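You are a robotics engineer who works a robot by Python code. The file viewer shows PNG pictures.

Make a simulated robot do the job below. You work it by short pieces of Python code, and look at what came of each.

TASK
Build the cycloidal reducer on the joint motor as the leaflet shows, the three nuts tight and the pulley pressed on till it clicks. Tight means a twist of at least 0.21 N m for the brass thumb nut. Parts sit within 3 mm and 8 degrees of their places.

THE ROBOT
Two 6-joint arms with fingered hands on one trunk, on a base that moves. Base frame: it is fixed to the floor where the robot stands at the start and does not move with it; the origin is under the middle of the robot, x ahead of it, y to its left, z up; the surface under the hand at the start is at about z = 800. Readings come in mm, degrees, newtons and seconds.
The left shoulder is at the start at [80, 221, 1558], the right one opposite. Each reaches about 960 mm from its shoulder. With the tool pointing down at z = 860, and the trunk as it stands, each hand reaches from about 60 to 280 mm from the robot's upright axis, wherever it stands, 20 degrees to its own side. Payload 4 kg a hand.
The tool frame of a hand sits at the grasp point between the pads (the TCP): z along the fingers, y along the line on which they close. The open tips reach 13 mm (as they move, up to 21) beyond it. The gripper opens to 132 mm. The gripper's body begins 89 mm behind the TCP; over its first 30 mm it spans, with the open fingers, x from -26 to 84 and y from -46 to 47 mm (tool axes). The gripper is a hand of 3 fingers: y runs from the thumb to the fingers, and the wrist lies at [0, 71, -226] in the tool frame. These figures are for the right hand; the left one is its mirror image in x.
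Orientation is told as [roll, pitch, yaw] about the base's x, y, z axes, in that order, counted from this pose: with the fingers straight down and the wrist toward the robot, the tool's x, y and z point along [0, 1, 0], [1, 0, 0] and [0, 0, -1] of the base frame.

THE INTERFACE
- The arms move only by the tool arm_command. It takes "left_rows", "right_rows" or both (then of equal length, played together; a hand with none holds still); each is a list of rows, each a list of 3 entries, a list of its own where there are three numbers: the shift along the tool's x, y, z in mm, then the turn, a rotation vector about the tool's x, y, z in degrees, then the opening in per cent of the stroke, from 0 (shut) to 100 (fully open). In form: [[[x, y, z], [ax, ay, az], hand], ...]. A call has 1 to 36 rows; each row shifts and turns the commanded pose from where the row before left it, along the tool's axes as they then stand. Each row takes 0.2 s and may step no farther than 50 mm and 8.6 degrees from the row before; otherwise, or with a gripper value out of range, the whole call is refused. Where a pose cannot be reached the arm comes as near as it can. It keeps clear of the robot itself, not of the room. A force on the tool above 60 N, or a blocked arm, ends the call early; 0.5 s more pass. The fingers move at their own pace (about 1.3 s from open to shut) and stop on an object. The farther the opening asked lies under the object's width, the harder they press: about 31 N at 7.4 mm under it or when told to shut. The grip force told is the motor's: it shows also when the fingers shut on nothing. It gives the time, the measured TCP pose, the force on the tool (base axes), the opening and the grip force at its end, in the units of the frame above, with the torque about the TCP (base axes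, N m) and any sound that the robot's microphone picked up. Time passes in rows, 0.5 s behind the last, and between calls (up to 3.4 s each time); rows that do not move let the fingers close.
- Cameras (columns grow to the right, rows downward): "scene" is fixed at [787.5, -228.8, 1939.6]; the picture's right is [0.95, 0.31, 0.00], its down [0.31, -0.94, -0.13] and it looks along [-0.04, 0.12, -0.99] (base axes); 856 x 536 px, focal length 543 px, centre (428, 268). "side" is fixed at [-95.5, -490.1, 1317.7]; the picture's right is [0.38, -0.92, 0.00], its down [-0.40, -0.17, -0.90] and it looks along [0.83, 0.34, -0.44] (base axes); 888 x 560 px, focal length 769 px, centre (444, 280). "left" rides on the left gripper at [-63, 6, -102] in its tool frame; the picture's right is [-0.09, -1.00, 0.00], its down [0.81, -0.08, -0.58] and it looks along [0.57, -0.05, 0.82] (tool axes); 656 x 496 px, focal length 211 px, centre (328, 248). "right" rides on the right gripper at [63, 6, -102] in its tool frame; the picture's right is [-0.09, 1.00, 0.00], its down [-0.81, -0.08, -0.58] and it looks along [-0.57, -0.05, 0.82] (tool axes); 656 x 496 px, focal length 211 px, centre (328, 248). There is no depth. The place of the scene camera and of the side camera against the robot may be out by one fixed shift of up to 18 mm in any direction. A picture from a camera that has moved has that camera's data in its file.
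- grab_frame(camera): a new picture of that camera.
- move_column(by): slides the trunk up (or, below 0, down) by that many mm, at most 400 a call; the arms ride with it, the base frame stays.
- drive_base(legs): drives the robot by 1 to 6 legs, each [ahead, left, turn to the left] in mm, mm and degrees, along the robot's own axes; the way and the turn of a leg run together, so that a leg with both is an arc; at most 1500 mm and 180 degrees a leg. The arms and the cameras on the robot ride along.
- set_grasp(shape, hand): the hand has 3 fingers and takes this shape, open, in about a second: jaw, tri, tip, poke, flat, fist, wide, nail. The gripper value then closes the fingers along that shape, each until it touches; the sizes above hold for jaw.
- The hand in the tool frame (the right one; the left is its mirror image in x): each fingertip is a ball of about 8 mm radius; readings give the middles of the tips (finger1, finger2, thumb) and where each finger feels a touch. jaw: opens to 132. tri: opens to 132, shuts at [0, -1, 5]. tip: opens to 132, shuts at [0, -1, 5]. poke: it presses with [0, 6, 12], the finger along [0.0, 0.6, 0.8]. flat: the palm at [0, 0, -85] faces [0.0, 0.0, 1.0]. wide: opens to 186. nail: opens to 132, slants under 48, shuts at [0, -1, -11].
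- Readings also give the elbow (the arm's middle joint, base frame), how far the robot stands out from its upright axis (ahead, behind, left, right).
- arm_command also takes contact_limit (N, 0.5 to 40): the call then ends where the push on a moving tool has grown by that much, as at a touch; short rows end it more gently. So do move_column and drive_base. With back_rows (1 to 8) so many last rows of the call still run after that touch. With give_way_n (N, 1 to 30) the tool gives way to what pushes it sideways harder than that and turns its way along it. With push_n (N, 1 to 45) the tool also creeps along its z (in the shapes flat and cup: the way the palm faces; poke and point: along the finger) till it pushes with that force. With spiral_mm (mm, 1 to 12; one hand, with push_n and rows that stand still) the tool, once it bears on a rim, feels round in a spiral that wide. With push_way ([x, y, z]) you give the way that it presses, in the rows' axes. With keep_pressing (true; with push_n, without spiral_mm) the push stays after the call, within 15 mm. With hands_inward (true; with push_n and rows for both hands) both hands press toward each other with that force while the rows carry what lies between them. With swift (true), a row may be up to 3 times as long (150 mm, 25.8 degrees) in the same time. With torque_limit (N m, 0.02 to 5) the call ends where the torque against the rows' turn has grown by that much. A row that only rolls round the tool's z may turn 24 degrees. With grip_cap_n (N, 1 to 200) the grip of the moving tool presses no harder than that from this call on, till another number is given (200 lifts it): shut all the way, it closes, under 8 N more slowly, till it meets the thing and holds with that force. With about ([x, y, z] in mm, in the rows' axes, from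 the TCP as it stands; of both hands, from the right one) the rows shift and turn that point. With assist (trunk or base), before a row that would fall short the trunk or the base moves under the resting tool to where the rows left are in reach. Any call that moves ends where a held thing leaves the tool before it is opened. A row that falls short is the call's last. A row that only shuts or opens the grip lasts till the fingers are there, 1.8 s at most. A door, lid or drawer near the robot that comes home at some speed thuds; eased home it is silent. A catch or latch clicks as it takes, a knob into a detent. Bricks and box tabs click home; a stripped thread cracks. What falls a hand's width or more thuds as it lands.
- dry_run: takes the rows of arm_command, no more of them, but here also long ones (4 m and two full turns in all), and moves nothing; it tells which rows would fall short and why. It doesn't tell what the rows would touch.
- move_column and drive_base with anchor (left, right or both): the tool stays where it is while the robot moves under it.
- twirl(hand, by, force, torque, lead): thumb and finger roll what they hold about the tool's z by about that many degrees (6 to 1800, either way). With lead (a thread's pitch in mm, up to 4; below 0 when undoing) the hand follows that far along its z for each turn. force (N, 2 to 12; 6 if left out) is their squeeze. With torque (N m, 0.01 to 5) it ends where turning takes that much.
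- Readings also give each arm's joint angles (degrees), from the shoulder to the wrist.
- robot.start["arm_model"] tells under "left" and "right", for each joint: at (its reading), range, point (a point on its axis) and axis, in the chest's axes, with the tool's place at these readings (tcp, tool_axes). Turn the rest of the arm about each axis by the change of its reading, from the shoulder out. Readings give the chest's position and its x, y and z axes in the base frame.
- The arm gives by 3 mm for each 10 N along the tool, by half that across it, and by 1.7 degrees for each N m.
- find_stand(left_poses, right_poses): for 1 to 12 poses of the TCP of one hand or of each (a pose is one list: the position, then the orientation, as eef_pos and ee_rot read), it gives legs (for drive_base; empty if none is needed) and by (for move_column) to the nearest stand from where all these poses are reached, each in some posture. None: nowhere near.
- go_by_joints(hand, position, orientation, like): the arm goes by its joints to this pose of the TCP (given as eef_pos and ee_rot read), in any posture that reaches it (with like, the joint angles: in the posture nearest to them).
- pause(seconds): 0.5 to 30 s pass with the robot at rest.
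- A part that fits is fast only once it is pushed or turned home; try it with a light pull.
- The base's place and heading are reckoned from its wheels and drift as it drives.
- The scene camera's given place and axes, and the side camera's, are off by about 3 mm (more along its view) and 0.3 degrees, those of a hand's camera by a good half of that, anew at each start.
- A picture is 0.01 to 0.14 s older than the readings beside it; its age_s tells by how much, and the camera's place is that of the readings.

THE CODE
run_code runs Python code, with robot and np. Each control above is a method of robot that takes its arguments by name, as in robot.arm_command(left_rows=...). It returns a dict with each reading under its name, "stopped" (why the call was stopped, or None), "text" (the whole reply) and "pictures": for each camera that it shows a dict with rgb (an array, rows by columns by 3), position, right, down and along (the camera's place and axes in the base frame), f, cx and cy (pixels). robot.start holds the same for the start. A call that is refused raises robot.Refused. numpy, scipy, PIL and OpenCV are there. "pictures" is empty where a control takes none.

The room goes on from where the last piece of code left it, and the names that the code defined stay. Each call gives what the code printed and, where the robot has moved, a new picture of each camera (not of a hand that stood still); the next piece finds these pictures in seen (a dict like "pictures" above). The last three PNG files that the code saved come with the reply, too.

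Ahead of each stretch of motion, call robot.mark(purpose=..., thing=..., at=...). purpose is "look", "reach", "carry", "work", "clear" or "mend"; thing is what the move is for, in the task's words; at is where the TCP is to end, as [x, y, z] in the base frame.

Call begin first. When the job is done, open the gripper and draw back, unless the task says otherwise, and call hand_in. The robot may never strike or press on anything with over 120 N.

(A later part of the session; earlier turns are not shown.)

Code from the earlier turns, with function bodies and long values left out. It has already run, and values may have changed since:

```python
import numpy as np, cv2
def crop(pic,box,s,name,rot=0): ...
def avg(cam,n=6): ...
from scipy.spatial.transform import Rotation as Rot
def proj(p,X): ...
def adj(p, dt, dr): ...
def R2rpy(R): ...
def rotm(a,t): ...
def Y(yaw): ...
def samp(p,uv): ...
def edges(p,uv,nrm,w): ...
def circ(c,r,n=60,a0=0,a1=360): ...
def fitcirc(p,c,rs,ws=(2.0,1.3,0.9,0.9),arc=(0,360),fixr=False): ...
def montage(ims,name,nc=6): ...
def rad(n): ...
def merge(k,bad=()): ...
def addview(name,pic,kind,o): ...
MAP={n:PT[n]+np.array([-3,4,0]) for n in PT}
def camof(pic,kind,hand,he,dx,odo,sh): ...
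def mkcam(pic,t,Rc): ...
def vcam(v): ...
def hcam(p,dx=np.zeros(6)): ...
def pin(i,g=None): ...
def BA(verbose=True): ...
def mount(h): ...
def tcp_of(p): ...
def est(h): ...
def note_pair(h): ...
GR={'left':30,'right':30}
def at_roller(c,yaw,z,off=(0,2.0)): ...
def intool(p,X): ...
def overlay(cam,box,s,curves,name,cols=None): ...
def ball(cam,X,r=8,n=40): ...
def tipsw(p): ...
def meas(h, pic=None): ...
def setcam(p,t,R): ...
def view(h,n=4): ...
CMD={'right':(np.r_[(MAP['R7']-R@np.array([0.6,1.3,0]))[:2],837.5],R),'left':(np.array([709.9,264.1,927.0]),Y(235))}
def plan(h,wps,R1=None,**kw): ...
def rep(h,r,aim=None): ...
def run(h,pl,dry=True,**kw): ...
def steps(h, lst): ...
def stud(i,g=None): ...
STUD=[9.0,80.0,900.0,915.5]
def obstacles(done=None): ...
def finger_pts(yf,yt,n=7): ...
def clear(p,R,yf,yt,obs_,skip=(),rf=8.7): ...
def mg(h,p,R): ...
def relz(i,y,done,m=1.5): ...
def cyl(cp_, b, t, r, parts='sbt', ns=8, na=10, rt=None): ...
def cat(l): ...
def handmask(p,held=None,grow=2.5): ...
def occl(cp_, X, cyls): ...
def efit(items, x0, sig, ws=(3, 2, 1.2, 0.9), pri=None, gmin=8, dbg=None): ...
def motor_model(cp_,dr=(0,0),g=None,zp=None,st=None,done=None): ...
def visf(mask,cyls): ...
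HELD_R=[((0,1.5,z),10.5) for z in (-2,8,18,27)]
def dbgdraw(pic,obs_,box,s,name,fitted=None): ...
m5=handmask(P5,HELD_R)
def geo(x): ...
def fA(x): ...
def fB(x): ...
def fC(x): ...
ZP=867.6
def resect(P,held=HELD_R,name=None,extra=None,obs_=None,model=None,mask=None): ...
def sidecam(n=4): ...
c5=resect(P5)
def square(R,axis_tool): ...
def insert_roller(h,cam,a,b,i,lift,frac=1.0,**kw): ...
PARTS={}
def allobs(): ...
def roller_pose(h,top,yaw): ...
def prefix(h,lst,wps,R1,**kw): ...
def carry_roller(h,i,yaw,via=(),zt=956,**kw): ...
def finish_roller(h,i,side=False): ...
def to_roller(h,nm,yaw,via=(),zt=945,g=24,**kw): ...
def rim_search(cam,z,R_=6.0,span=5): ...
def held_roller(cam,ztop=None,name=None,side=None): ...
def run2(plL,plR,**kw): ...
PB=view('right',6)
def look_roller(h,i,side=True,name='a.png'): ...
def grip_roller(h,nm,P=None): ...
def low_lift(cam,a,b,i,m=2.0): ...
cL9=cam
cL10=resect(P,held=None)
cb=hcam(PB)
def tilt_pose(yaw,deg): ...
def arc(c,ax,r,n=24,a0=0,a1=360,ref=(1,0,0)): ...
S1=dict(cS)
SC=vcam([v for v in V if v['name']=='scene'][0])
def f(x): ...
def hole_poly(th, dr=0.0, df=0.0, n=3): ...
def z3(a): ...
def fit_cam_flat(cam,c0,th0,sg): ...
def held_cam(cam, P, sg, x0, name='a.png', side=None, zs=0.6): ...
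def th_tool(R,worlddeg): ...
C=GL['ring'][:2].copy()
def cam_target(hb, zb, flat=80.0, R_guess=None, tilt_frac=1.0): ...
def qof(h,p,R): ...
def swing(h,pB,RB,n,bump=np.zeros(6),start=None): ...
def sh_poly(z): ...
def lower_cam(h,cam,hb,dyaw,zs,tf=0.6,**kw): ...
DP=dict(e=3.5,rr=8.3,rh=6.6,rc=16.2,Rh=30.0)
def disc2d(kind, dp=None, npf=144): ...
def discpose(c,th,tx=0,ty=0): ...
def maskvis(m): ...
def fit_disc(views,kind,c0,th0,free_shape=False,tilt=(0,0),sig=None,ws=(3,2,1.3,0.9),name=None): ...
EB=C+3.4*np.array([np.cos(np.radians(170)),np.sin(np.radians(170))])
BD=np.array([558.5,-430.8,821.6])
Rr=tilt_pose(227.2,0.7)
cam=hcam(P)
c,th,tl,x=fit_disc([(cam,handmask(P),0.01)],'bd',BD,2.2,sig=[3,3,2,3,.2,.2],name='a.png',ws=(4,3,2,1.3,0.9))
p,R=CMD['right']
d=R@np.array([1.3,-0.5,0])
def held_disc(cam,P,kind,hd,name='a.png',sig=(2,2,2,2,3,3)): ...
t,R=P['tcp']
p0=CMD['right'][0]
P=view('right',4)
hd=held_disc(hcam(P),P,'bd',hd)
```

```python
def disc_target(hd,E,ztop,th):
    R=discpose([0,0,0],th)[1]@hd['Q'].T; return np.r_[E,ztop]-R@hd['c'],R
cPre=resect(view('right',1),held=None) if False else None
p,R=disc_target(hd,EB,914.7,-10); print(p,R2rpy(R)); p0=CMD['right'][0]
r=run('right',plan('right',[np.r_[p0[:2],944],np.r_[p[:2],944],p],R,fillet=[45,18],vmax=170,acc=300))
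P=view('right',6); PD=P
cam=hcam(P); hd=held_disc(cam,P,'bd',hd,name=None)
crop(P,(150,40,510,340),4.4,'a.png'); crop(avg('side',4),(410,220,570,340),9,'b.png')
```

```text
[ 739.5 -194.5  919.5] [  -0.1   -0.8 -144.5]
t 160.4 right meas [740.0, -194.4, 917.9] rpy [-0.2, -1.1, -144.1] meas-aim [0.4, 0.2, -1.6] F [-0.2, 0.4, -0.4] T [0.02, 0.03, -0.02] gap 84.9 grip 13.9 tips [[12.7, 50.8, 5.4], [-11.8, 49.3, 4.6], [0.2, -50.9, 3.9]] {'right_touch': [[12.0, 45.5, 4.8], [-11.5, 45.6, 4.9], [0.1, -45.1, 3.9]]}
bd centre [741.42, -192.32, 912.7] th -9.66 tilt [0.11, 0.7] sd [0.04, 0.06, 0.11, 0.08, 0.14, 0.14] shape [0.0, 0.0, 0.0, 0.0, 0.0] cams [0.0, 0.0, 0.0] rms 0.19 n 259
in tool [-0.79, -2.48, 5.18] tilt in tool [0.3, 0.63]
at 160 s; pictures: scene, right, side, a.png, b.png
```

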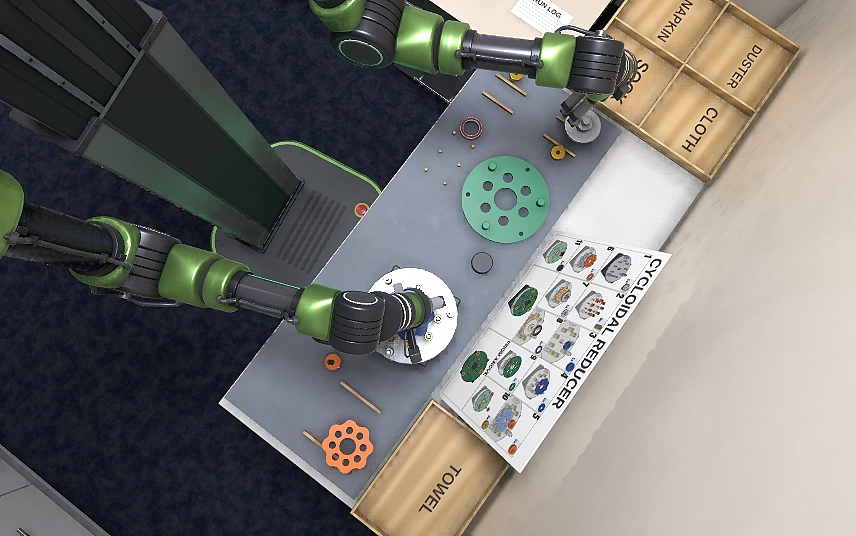

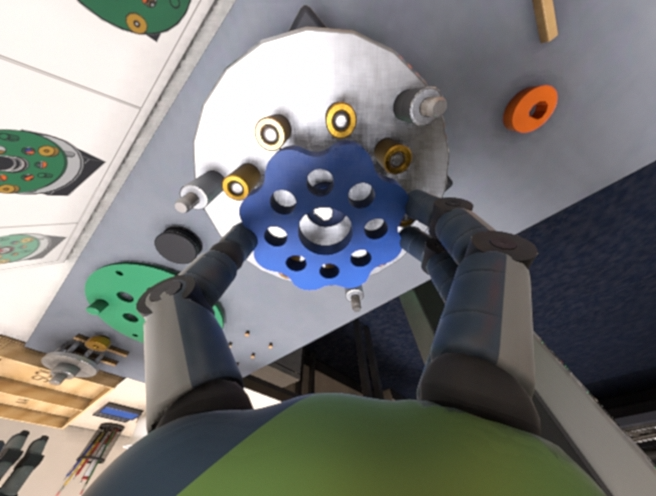

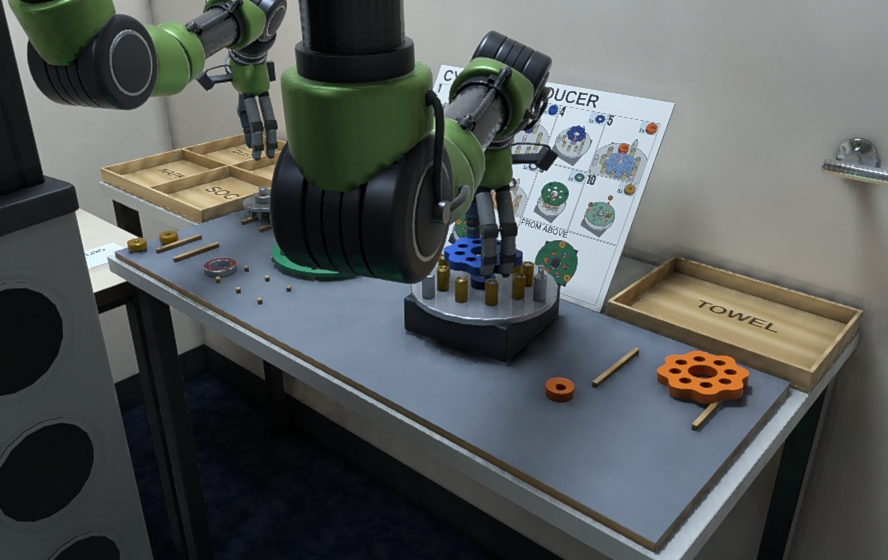

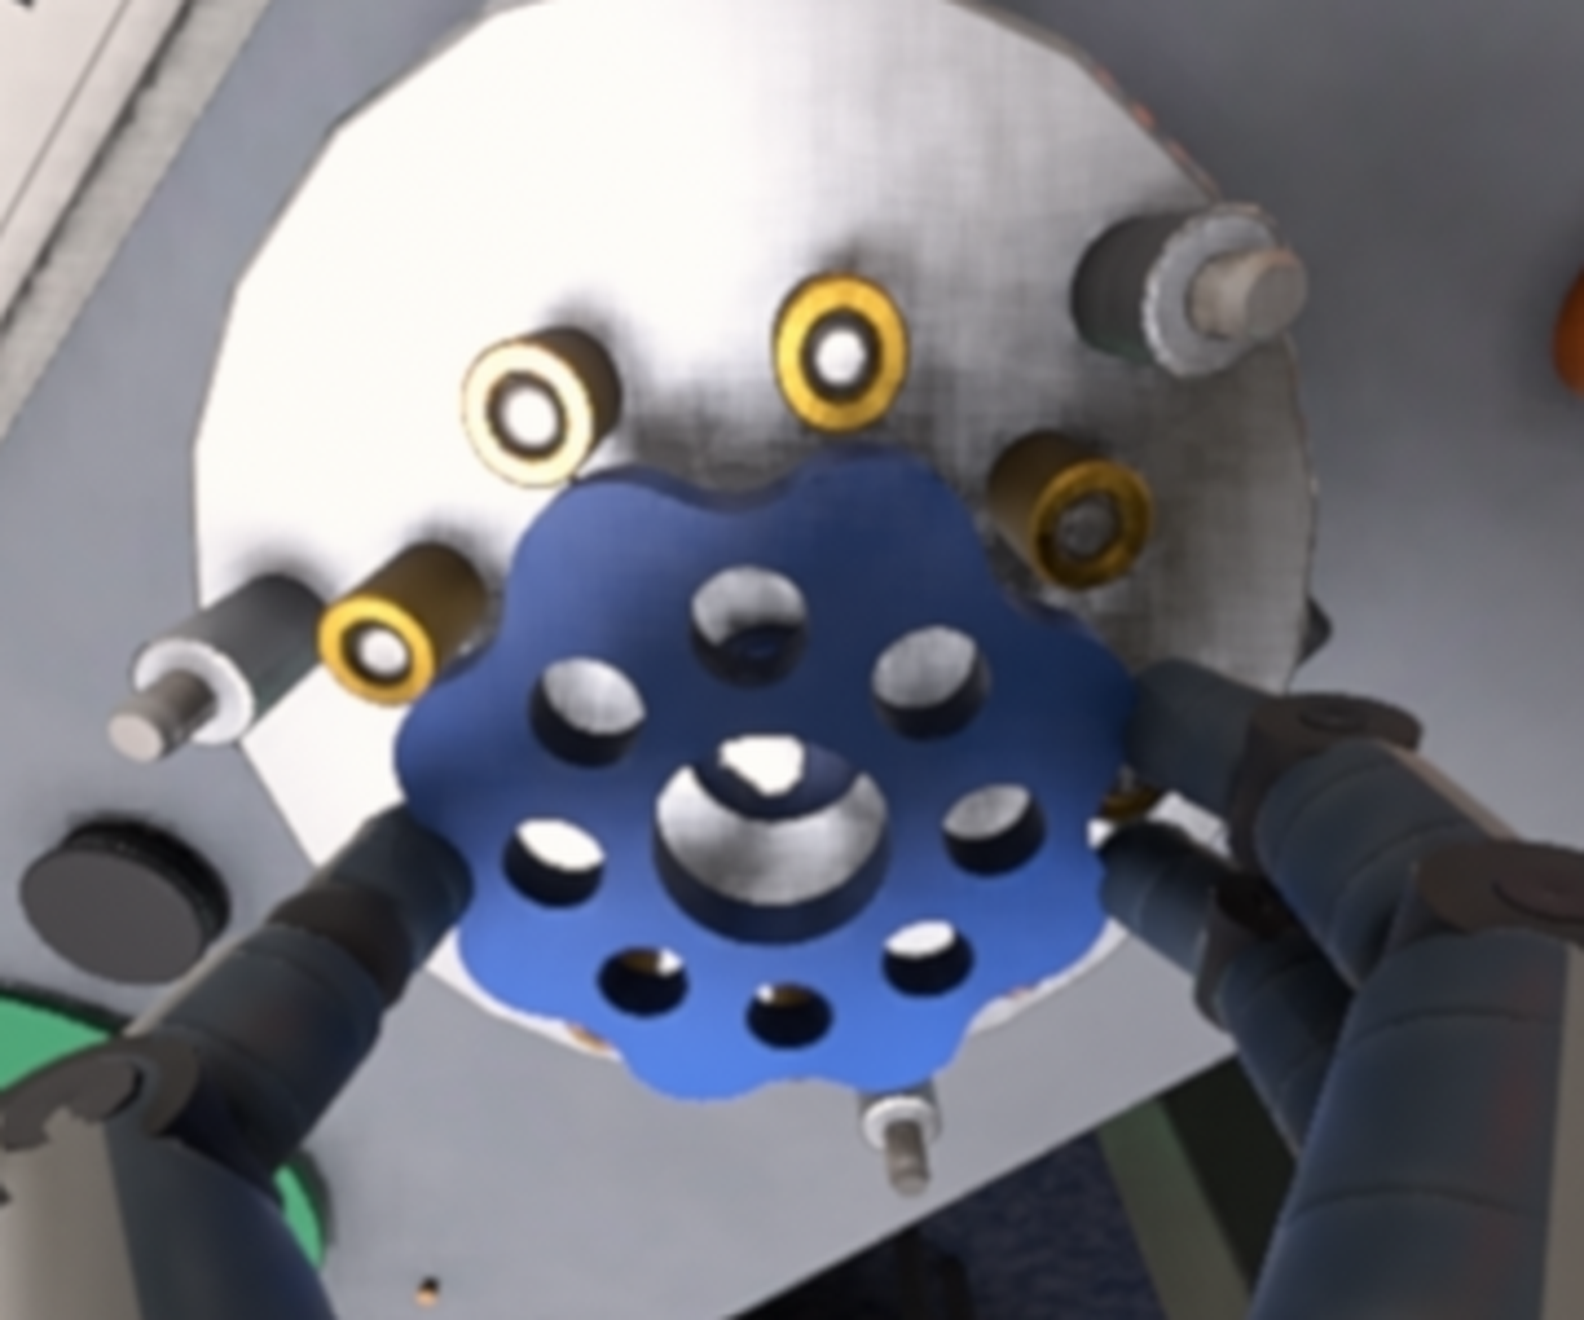

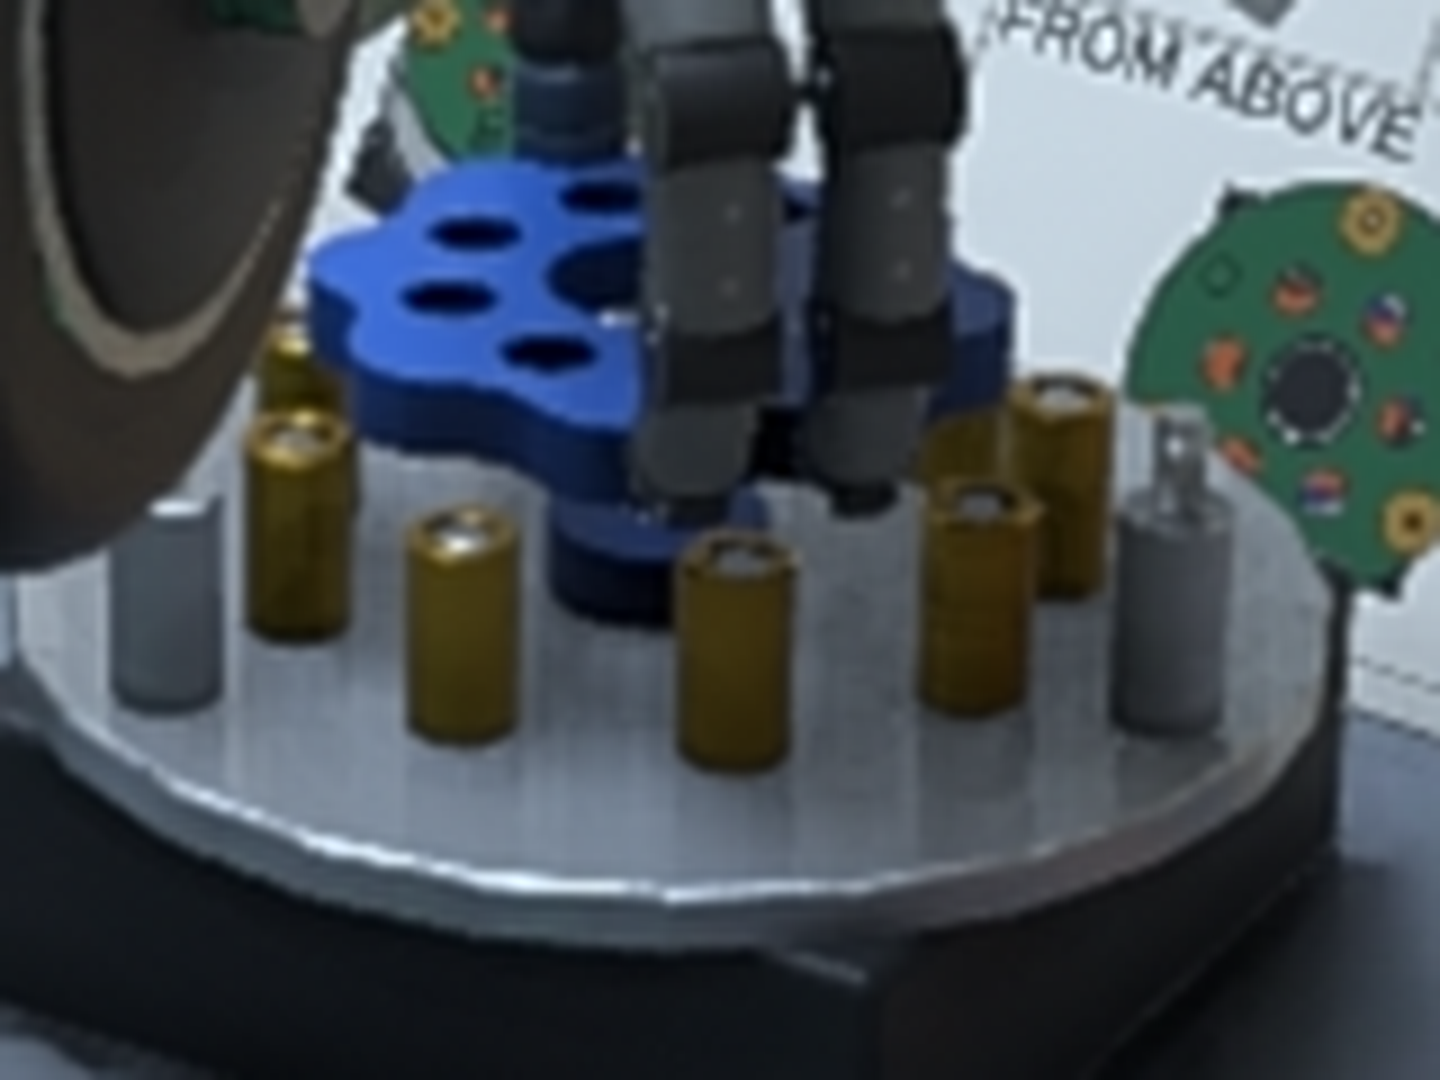

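```python
def discmask(cam,hd,kind,m,grow=2.0):
    t,R=cam['tcp']; X,T,N=disc2d(kind); Xo=X[:144]+N*grow
    for z in (0,-6,-12):
        cv2.fillPoly(m,[proj(cam,t+(hd['c']+(Xo+[0,0,z])@hd['Q'].T)@R.T).astype(np.int32)],1)
    return m
m=discmask(cam,hd,'bd',handmask(P))
cD=resect(P,mask=m)
# heights of the studs' shoulders and tips
def mk_(cm):
    def f(x):
        l=[]
        for i in range(3):
            c=stud(i)[:2]; l+=[cyl(cm['position'],np.r_[c,900+x[0]+1],np.r_[c,915+x[1]],3.8+x[2],'st',6,12),cyl(cm['position'],np.r_[c,ZP],np.r_[c,899.6+x[0]],8+x[3],'t',6,14)]
        return (cm,*cat(l))
    return f
dbg=[]; o=efit([(cD,mk_(cD),maskvis(m)),(c5,mk_(c5),maskvis(m5)),(cL9,mk_(cL9),maskvis(handmask(cL9,HELD_R))),(S1,mk_(S1),None)],np.zeros(4),[3,3,.5,.3],dbg=dbg); print(o[0].round(2).tolist(),o[1:])
dbgdraw(cD,dbg[0],(160,70,470,330),5,'b.png',mk_(cD)(o[0]))
hd=held_disc(cD,P,'bd',hd,name=None); print('offset from seat',hd['cw'][:2]-EB,'bottom above rollers',hd['cw'][2]-12-897.7)
```

```text
resect [0.26, -0.08, 1.28, 0.06, -0.03, -0.12, -0.24, -0.14] sd [0.23, 0.21, 0.17] rms 0.20 n 164 tcp [740.4, -194.28, 919.24] rpy [-0.22, -1.08, -144.26] tcp-cmd [0.87, 0.27, -0.25]
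[-0.54, -2.85, -0.01, -0.78] (array([0.1, 0.1, 0. , 0.1]), np.float64(0.22894050741406813), 281)
bd centre [741.86, -192.22, 914.01] th -9.77 tilt [0.17, 0.68] sd [0.04, 0.06, 0.11, 0.08, 0.14, 0.14] shape [0.0, 0.0, 0.0, 0.0, 0.0] cams [-0.0, -0.0, 0.0] rms 0.19 n 259
in tool [-0.79, -2.49, 5.19] tilt in tool [0.32, 0.62]
offset from seat [0.8 0.2] bottom above rollers 4.307303902800982
at 160 s; pictures: b.png
```

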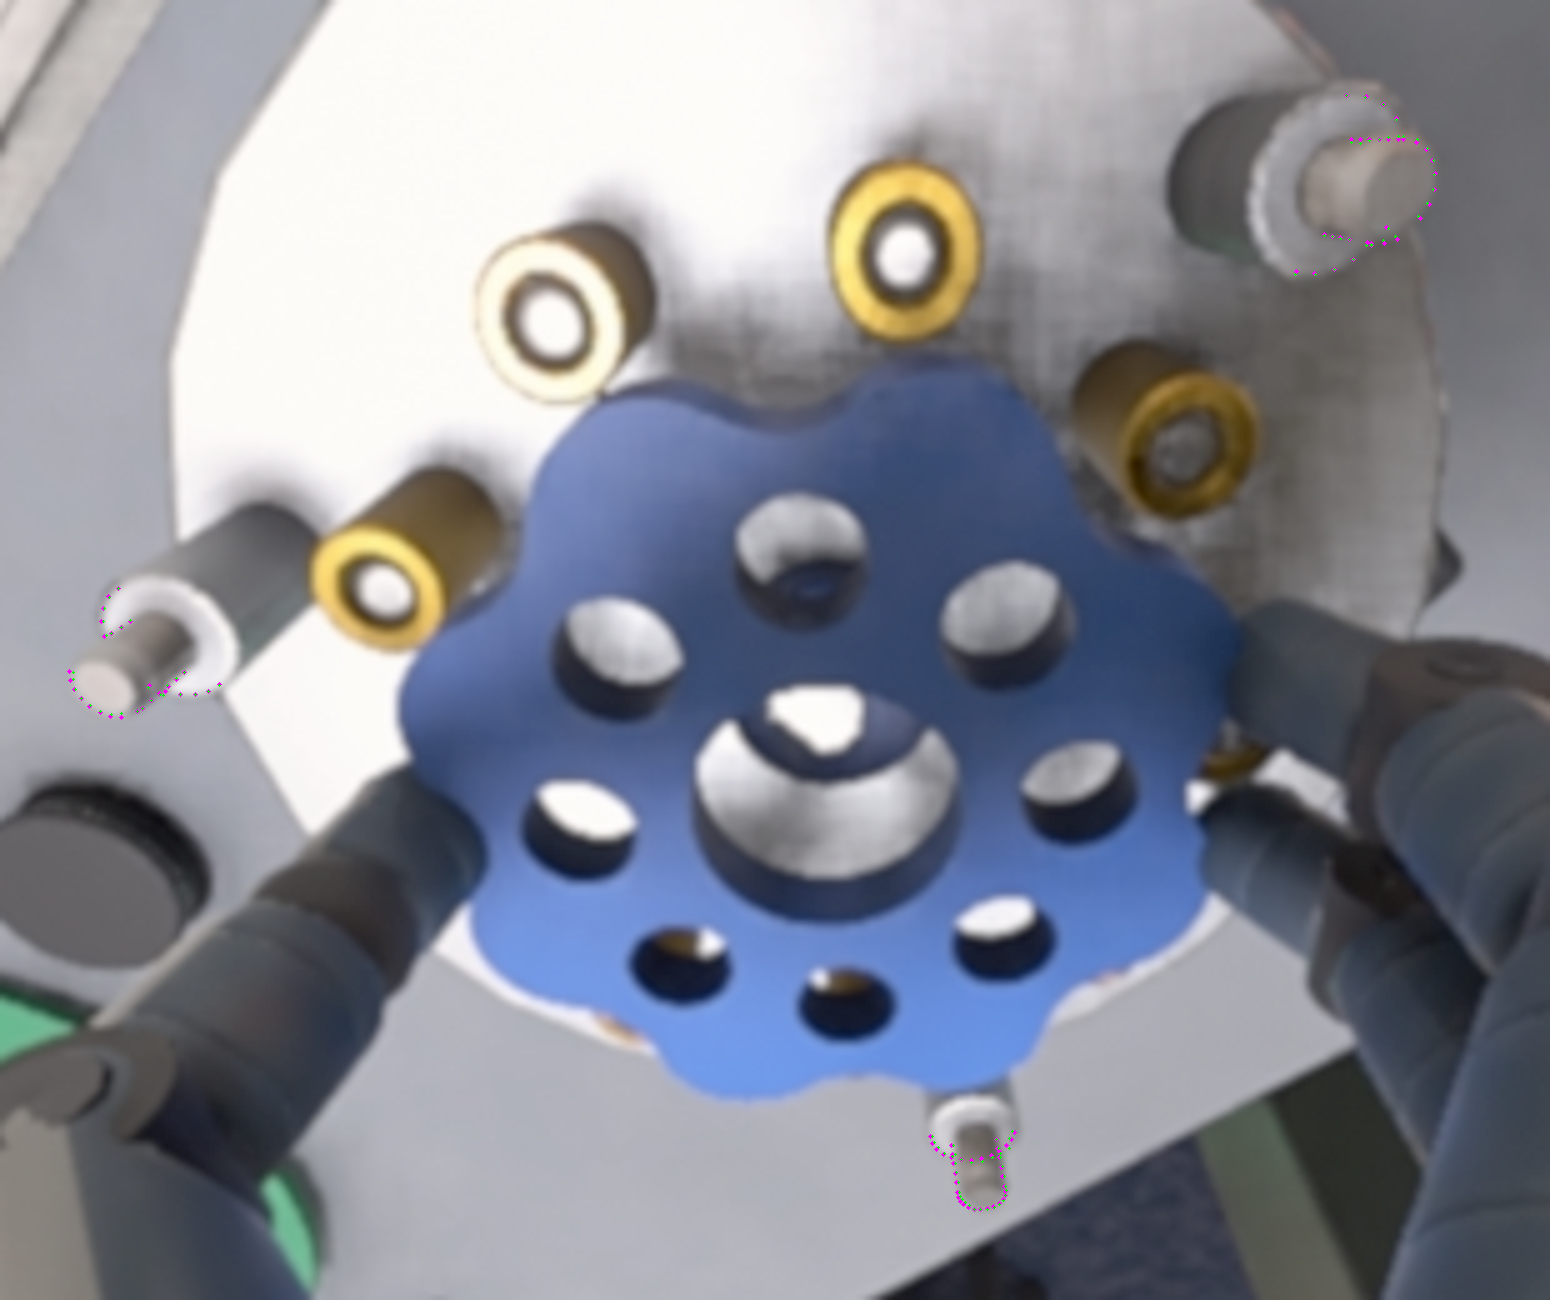

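```python
STUD[2:]=[899.0,912.6]
def lower_disc(h,cam,hd,E,zs,tf=0.6,th=-10.1,**kw):
    t,R=cam['tcp']; CMD[h]=(t,R); Rt=discpose([0,0,0],th)[1]@hd['Q'].T; rv=Rot.from_matrix(Rt@R.T).as_rotvec(); rv[:2]*=tf; R1=Rot.from_rotvec(rv).as_matrix()@R
    return run(h,steps(h,[(np.r_[E,z+12]-R1@hd['c'],R1,GR[h]) for z in zs]),**kw)
r=lower_disc('right',cD,hd,EB,[901,900,898.7,897.4,896.2,895,893.8,892.6],contact_limit=2.5)
P=view('right',6); cam=hcam(P); m=discmask(cam,hd,'bd',handmask(P)); cD=resect(P,mask=m)
hd=held_disc(cD,P,'bd',hd,name=None); print('offset from seat',hd['cw'][:2]-EB,'bottom above rollers',hd['cw'][2]-12-897.7)
crop(P,(190,80,450,320),5,'a.png'); crop(avg('side',4),(410,220,570,340),9,'b.png')
```

```text
t 162.4 right meas [739.3, -193.6, 914.5] rpy [-0.0, -0.6, -144.6] meas-aim [-0.3, 0.9, 4.6] F [-1.1, -0.2, 0.3] T [0.04, -0.02, 0.01] gap 85.0 grip 14.0 tips [[11.8, 52.0, 5.7], [-11.8, 49.3, 4.6], [0.2, -50.9, 3.9]] STOP stopped in row 7 (right hand): the force on the tool changed by as much as was asked; the commanded pose now lies on the row's line, as far along as the tool got {'right_touch': [[11.9, 46.2, 5.5], [-12.6, 44.8, 5.4], [0.1, -45.0, 5.3]], 'stopped in row 7 (right hand)': "the force on the tool changed by as much as was asked; the commanded pose now lies on the row's line, as far along as the tool got"}
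resect [0.05, -0.48, 0.13, 0.02, -0.02, -0.21, -0.22, -0.17] sd [0.21, 0.2, 0.15] rms 0.19 n 183 tcp [739.56, -193.92, 914.6] rpy [-0.03, -0.56, -144.79] tcp-cmd [0.28, -0.33, 0.14]
bd centre [741.0, -191.89, 909.36] th -10.26 tilt [0.49, 0.36] sd [0.04, 0.06, 0.11, 0.08, 0.15, 0.14] shape [0.0, 0.0, 0.0, 0.0, 0.0] cams [0.0, 0.0, 0.0] rms 0.19 n 259
in tool [-0.83, -2.4, 5.22] tilt in tool [0.58, 0.55]
offset from seat [-0.   0.6] bottom above rollers -0.336962736727628
at 162 s; pictures: scene, right, side, a.png, b.png
```

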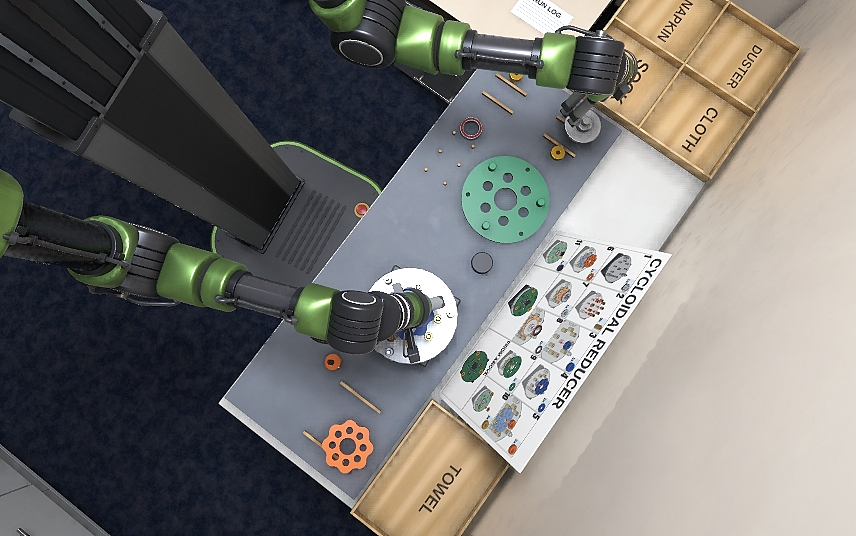

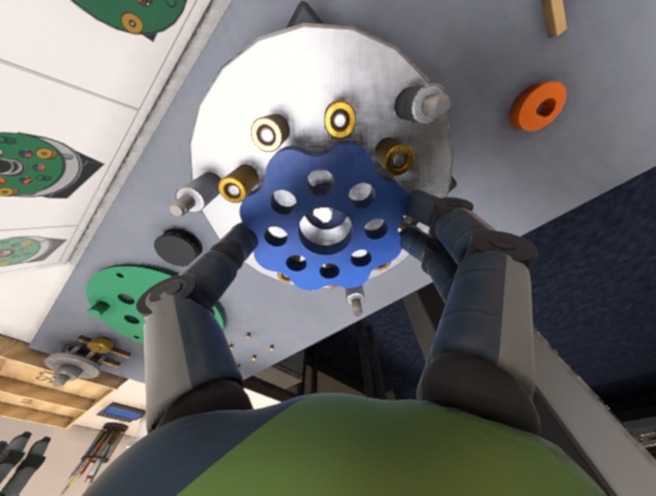

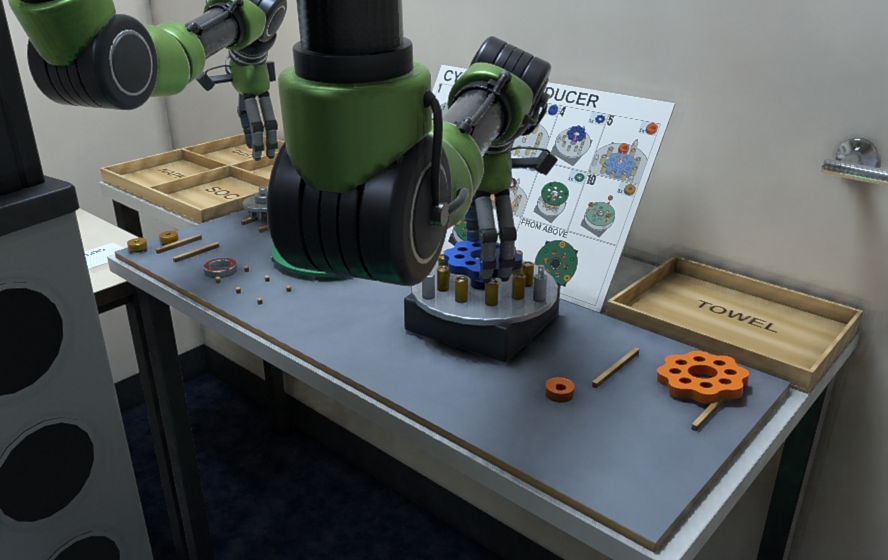

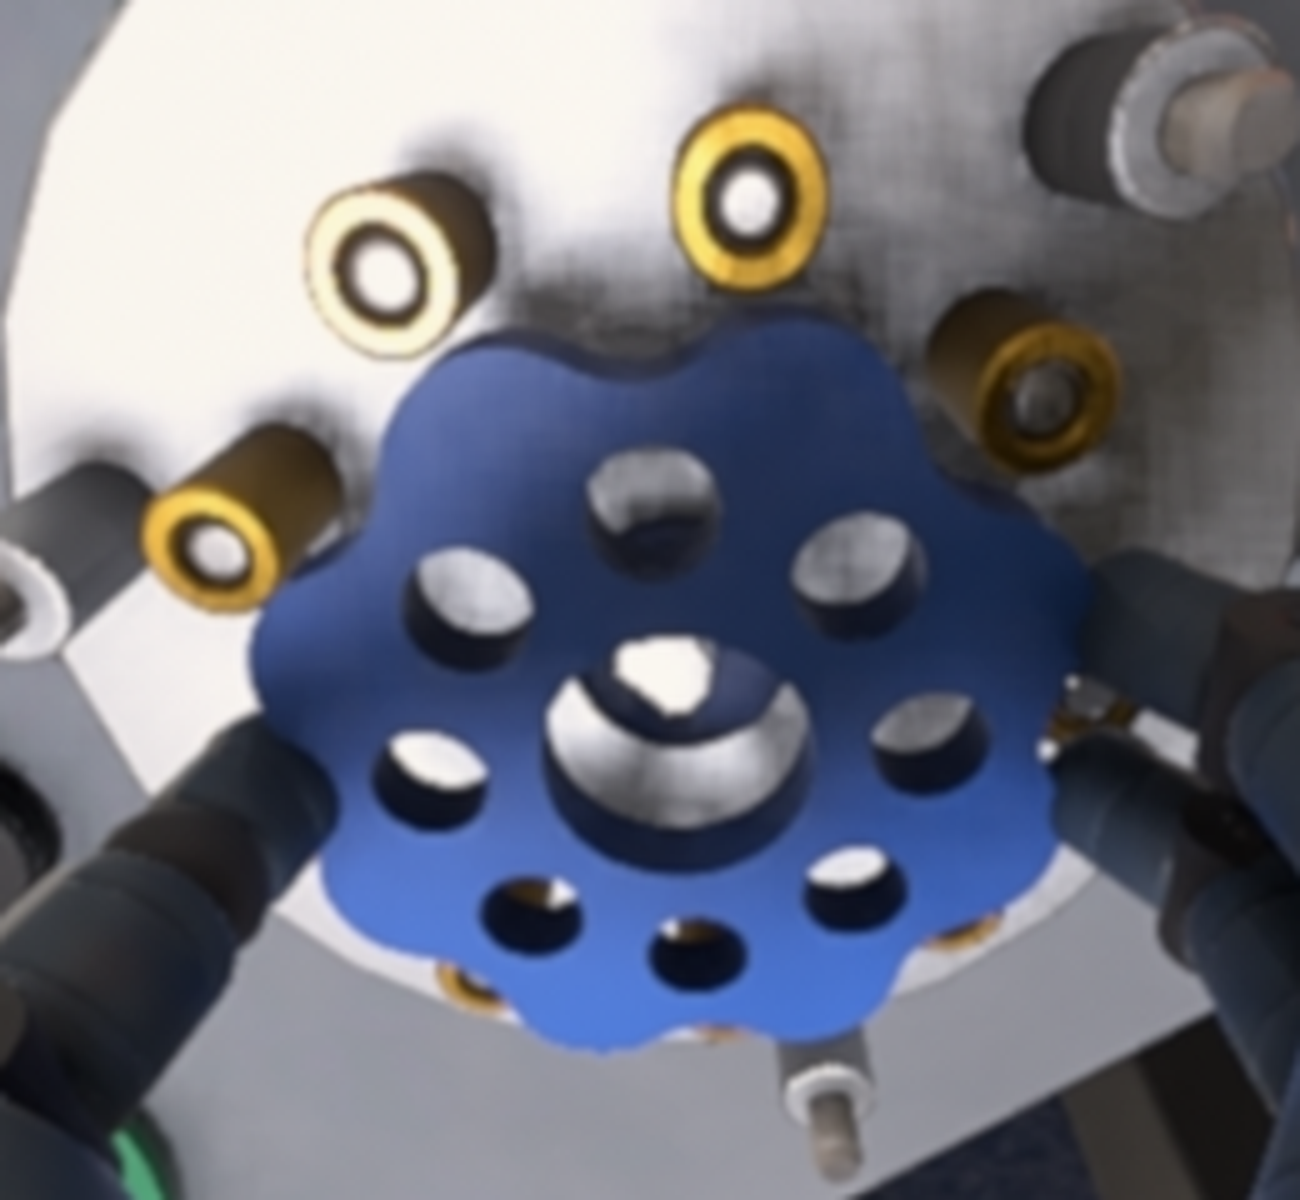

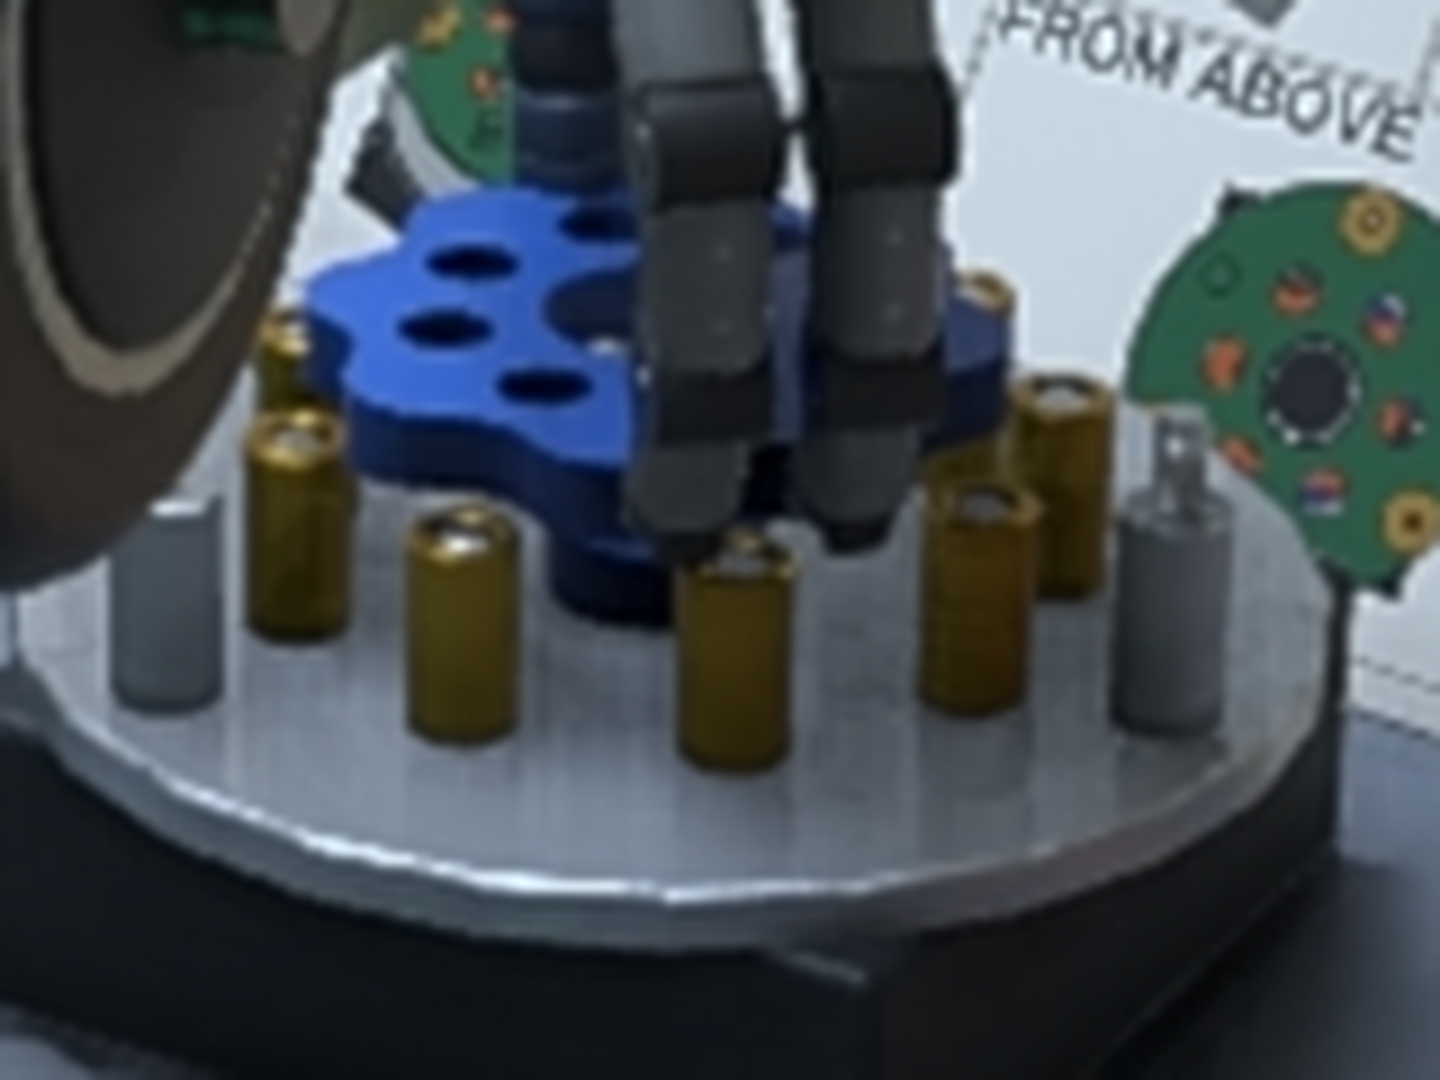

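```python
RP={}
for i in range(9):
    out=[]
    for cm in (cL10,cL9,cD):
        uv=proj(cm,pin(i)); mm=m if cm is cD else handmask(cm,HELD_R)
        if not(12<uv[1]<380 and 12<uv[0]<640) or mm[int(uv[1]),int(uv[0])] or (cm is cL9 and i==4): continue
        c,rs,e=fitcirc(cm,np.r_[pin(i)[:2],897.7],[4.75,7.4],ws=(1.3,1,0.8)); out.append(np.round(c[:2]-pin(i)[:2],2).tolist())
    RP[i]=pin(i)[:2]+(np.mean(out,0) if out else 0); print(i,out)
def gaps(E,th,kind='bd'):
    X,T,N=disc2d(kind,npf=720); X=X[:720]@discpose([0,0,0],th)[1].T
    return np.array([np.linalg.norm(X[:,:2]+E-RP[i],axis=1).min()-7.85 for i in range(9)])
print('now',np.round(gaps(hd['cw'][:2],hd['th']),2).tolist()); print('seat',np.round(gaps(EB,-10.1),2).tolist())
from scipy.optimize import minimize
o=minimize(lambda x:-gaps(EB+x[:2],-10.1+x[2]).min(),np.zeros(3),method='Nelder-Mead',options=dict(initial_simplex=np.vstack([np.zeros(3),0.3*np.eye(3)]))); print(o.x.round(2).tolist(),-o.fun)
t,R=cD['tcp']; X,T,N=disc2d('bd'); Xb=t+(hd['c']+(X[:144]-[0,0,12])@hd['Q'].T)@R.T
overlay(cD,(210,90,430,250),7,[Xb]+[circ(np.r_[RP[i],897.3],7.85,30) for i in range(9)],'a.png')
```

```text
0 []
1 []
2 [[0.15, -0.09], [0.15, -0.09]]
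3 [[0.23, 0.04], [0.26, 0.14], [0.13, -0.18]]
4 [[-0.16, -0.12]]
5 [[-0.12, -0.02]]
6 [[0.07, 0.08], [0.43, 0.19], [0.31, -0.5]]
7 [[0.06, 0.48], [0.11, 0.39]]
8 []
now [0.02, 0.14, 0.48, 0.88, 0.85, 1.1, 1.4, 0.75, 0.42]
seat [0.65, 0.66, 0.76, 0.88, 0.57, 0.6, 0.78, 0.22, 0.63]
[0.06, 0.21, -0.03] 0.4403302995299896
at 162 s; pictures: a.png
```

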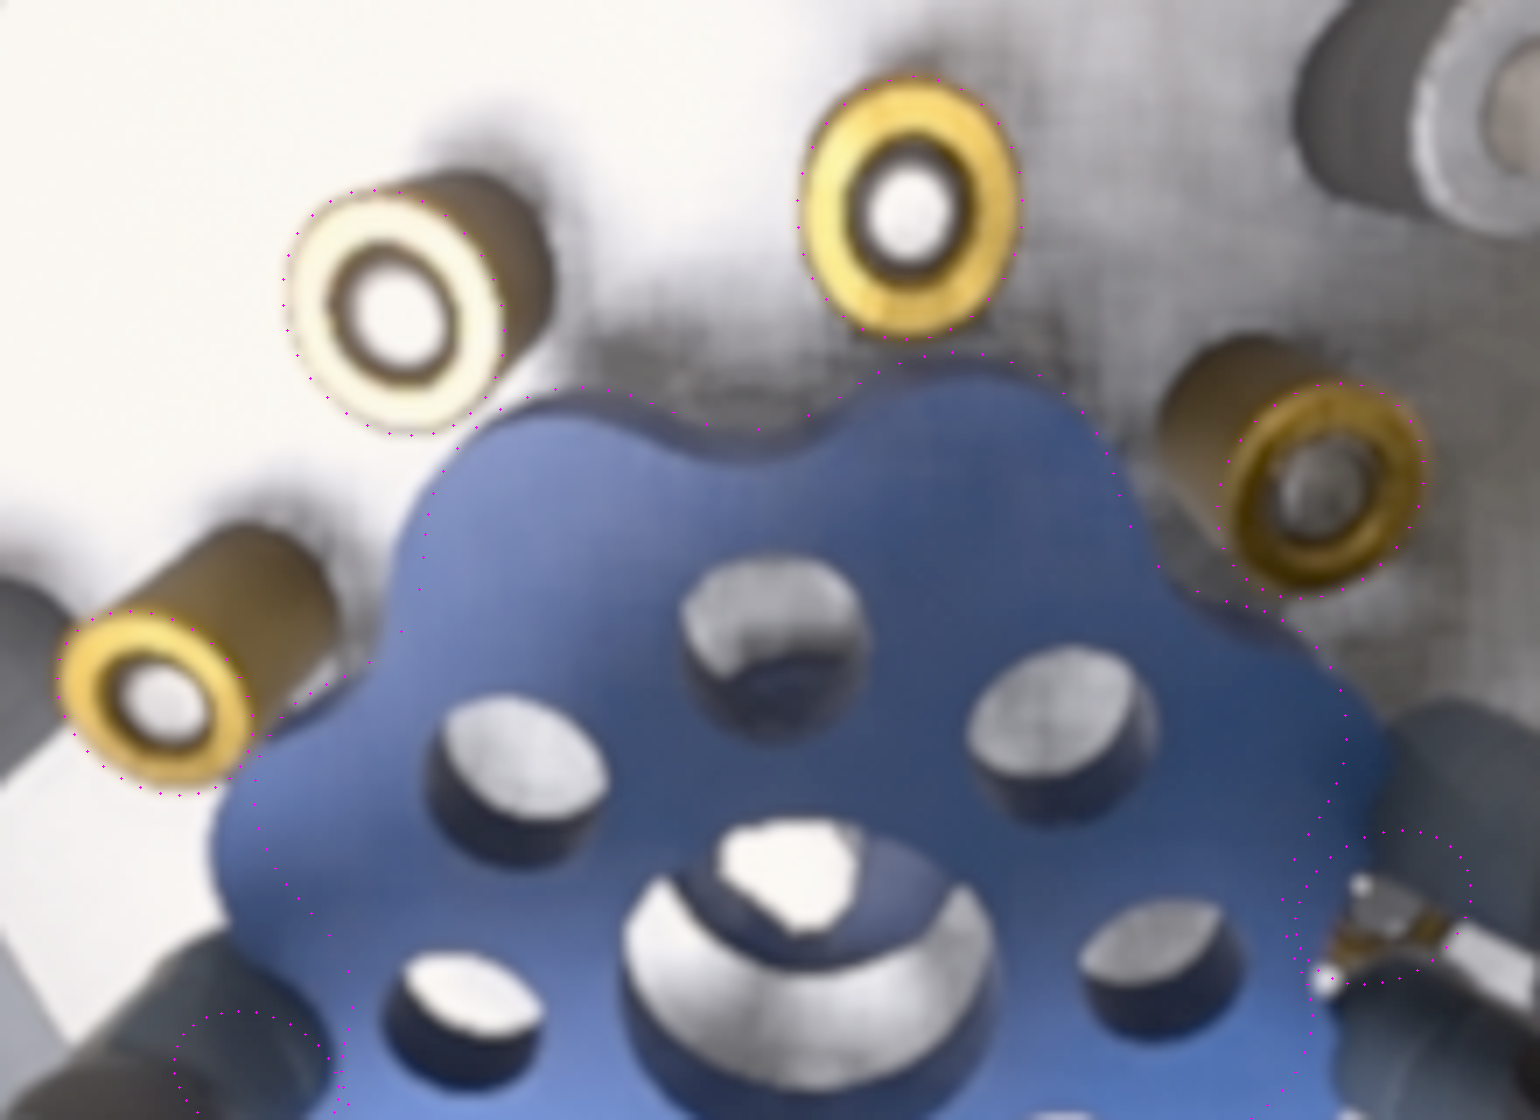

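```python
r=lower_disc('right',cD,hd,EB+[0,-0.1],[897.8,897.8,897,896.2,895.4,894.6,893.8,893],tf=0.4,contact_limit=3)
P=view('right',6); cam=hcam(P); m=discmask(cam,hd,'bd',handmask(P)); cD=resect(P,mask=m)
hd=held_disc(cD,P,'bd',hd,name=None); print('offset from seat',hd['cw'][:2]-EB,'bottom above rollers',hd['cw'][2]-12-897.7,np.round(gaps(hd['cw'][:2],hd['th']),2).tolist())
crop(avg('side',4),(410,220,570,340),9,'b.png')
```

```text
t 163.9 right meas [739.0, -194.0, 913.4] rpy [0.4, -0.7, -144.6] meas-aim [-0.6, 0.5, 3.2] F [-0.1, -0.1, -0.9] T [0.04, -0.03, -0.05] gap 84.5 grip 14.0 tips [[11.8, 52.0, 5.7], [-11.7, 51.4, 4.9], [0.2, -50.9, 3.9]] STOP stopped in row 5 (right hand): the force on the tool changed by as much as was asked; the commanded pose now lies on the row's line, as far along as the tool got {'right_touch': [[12.2, 45.4, 4.4], [-12.2, 43.9, 5.2], [0.0, -44.8, 5.8]], 'stopped in row 5 (right hand)': "the force on the tool changed by as much as was asked; the commanded pose now lies on the row's line, as far along as the tool got"}
resect [0.15, -0.47, 1.33, 0.05, -0.01, -0.18, -0.21, -0.17] sd [0.21, 0.2, 0.15] rms 0.19 n 179 tcp [739.31, -194.3, 914.8] rpy [0.35, -0.66, -144.77] tcp-cmd [0.34, -0.29, 1.37]
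bd centre [740.53, -192.45, 909.52] th -10.28 tilt [0.26, 0.13] sd [0.04, 0.05, 0.11, 0.08, 0.14, 0.14] shape [0.0, 0.0, 0.0, 0.0, 0.0] cams [0.0, 0.0, 0.0] rms 0.18 n 260
in tool [-0.84, -2.13, 5.26] tilt in tool [0.64, 0.7]
offset from seat [-0.5 -0. ] bottom above rollers -0.18467423315269116 [0.5, 0.86, 1.16, 1.37, 1.06, 0.99, 0.96, 0.04, 0.13]
at 164 s; pictures: scene, side, b.png
```

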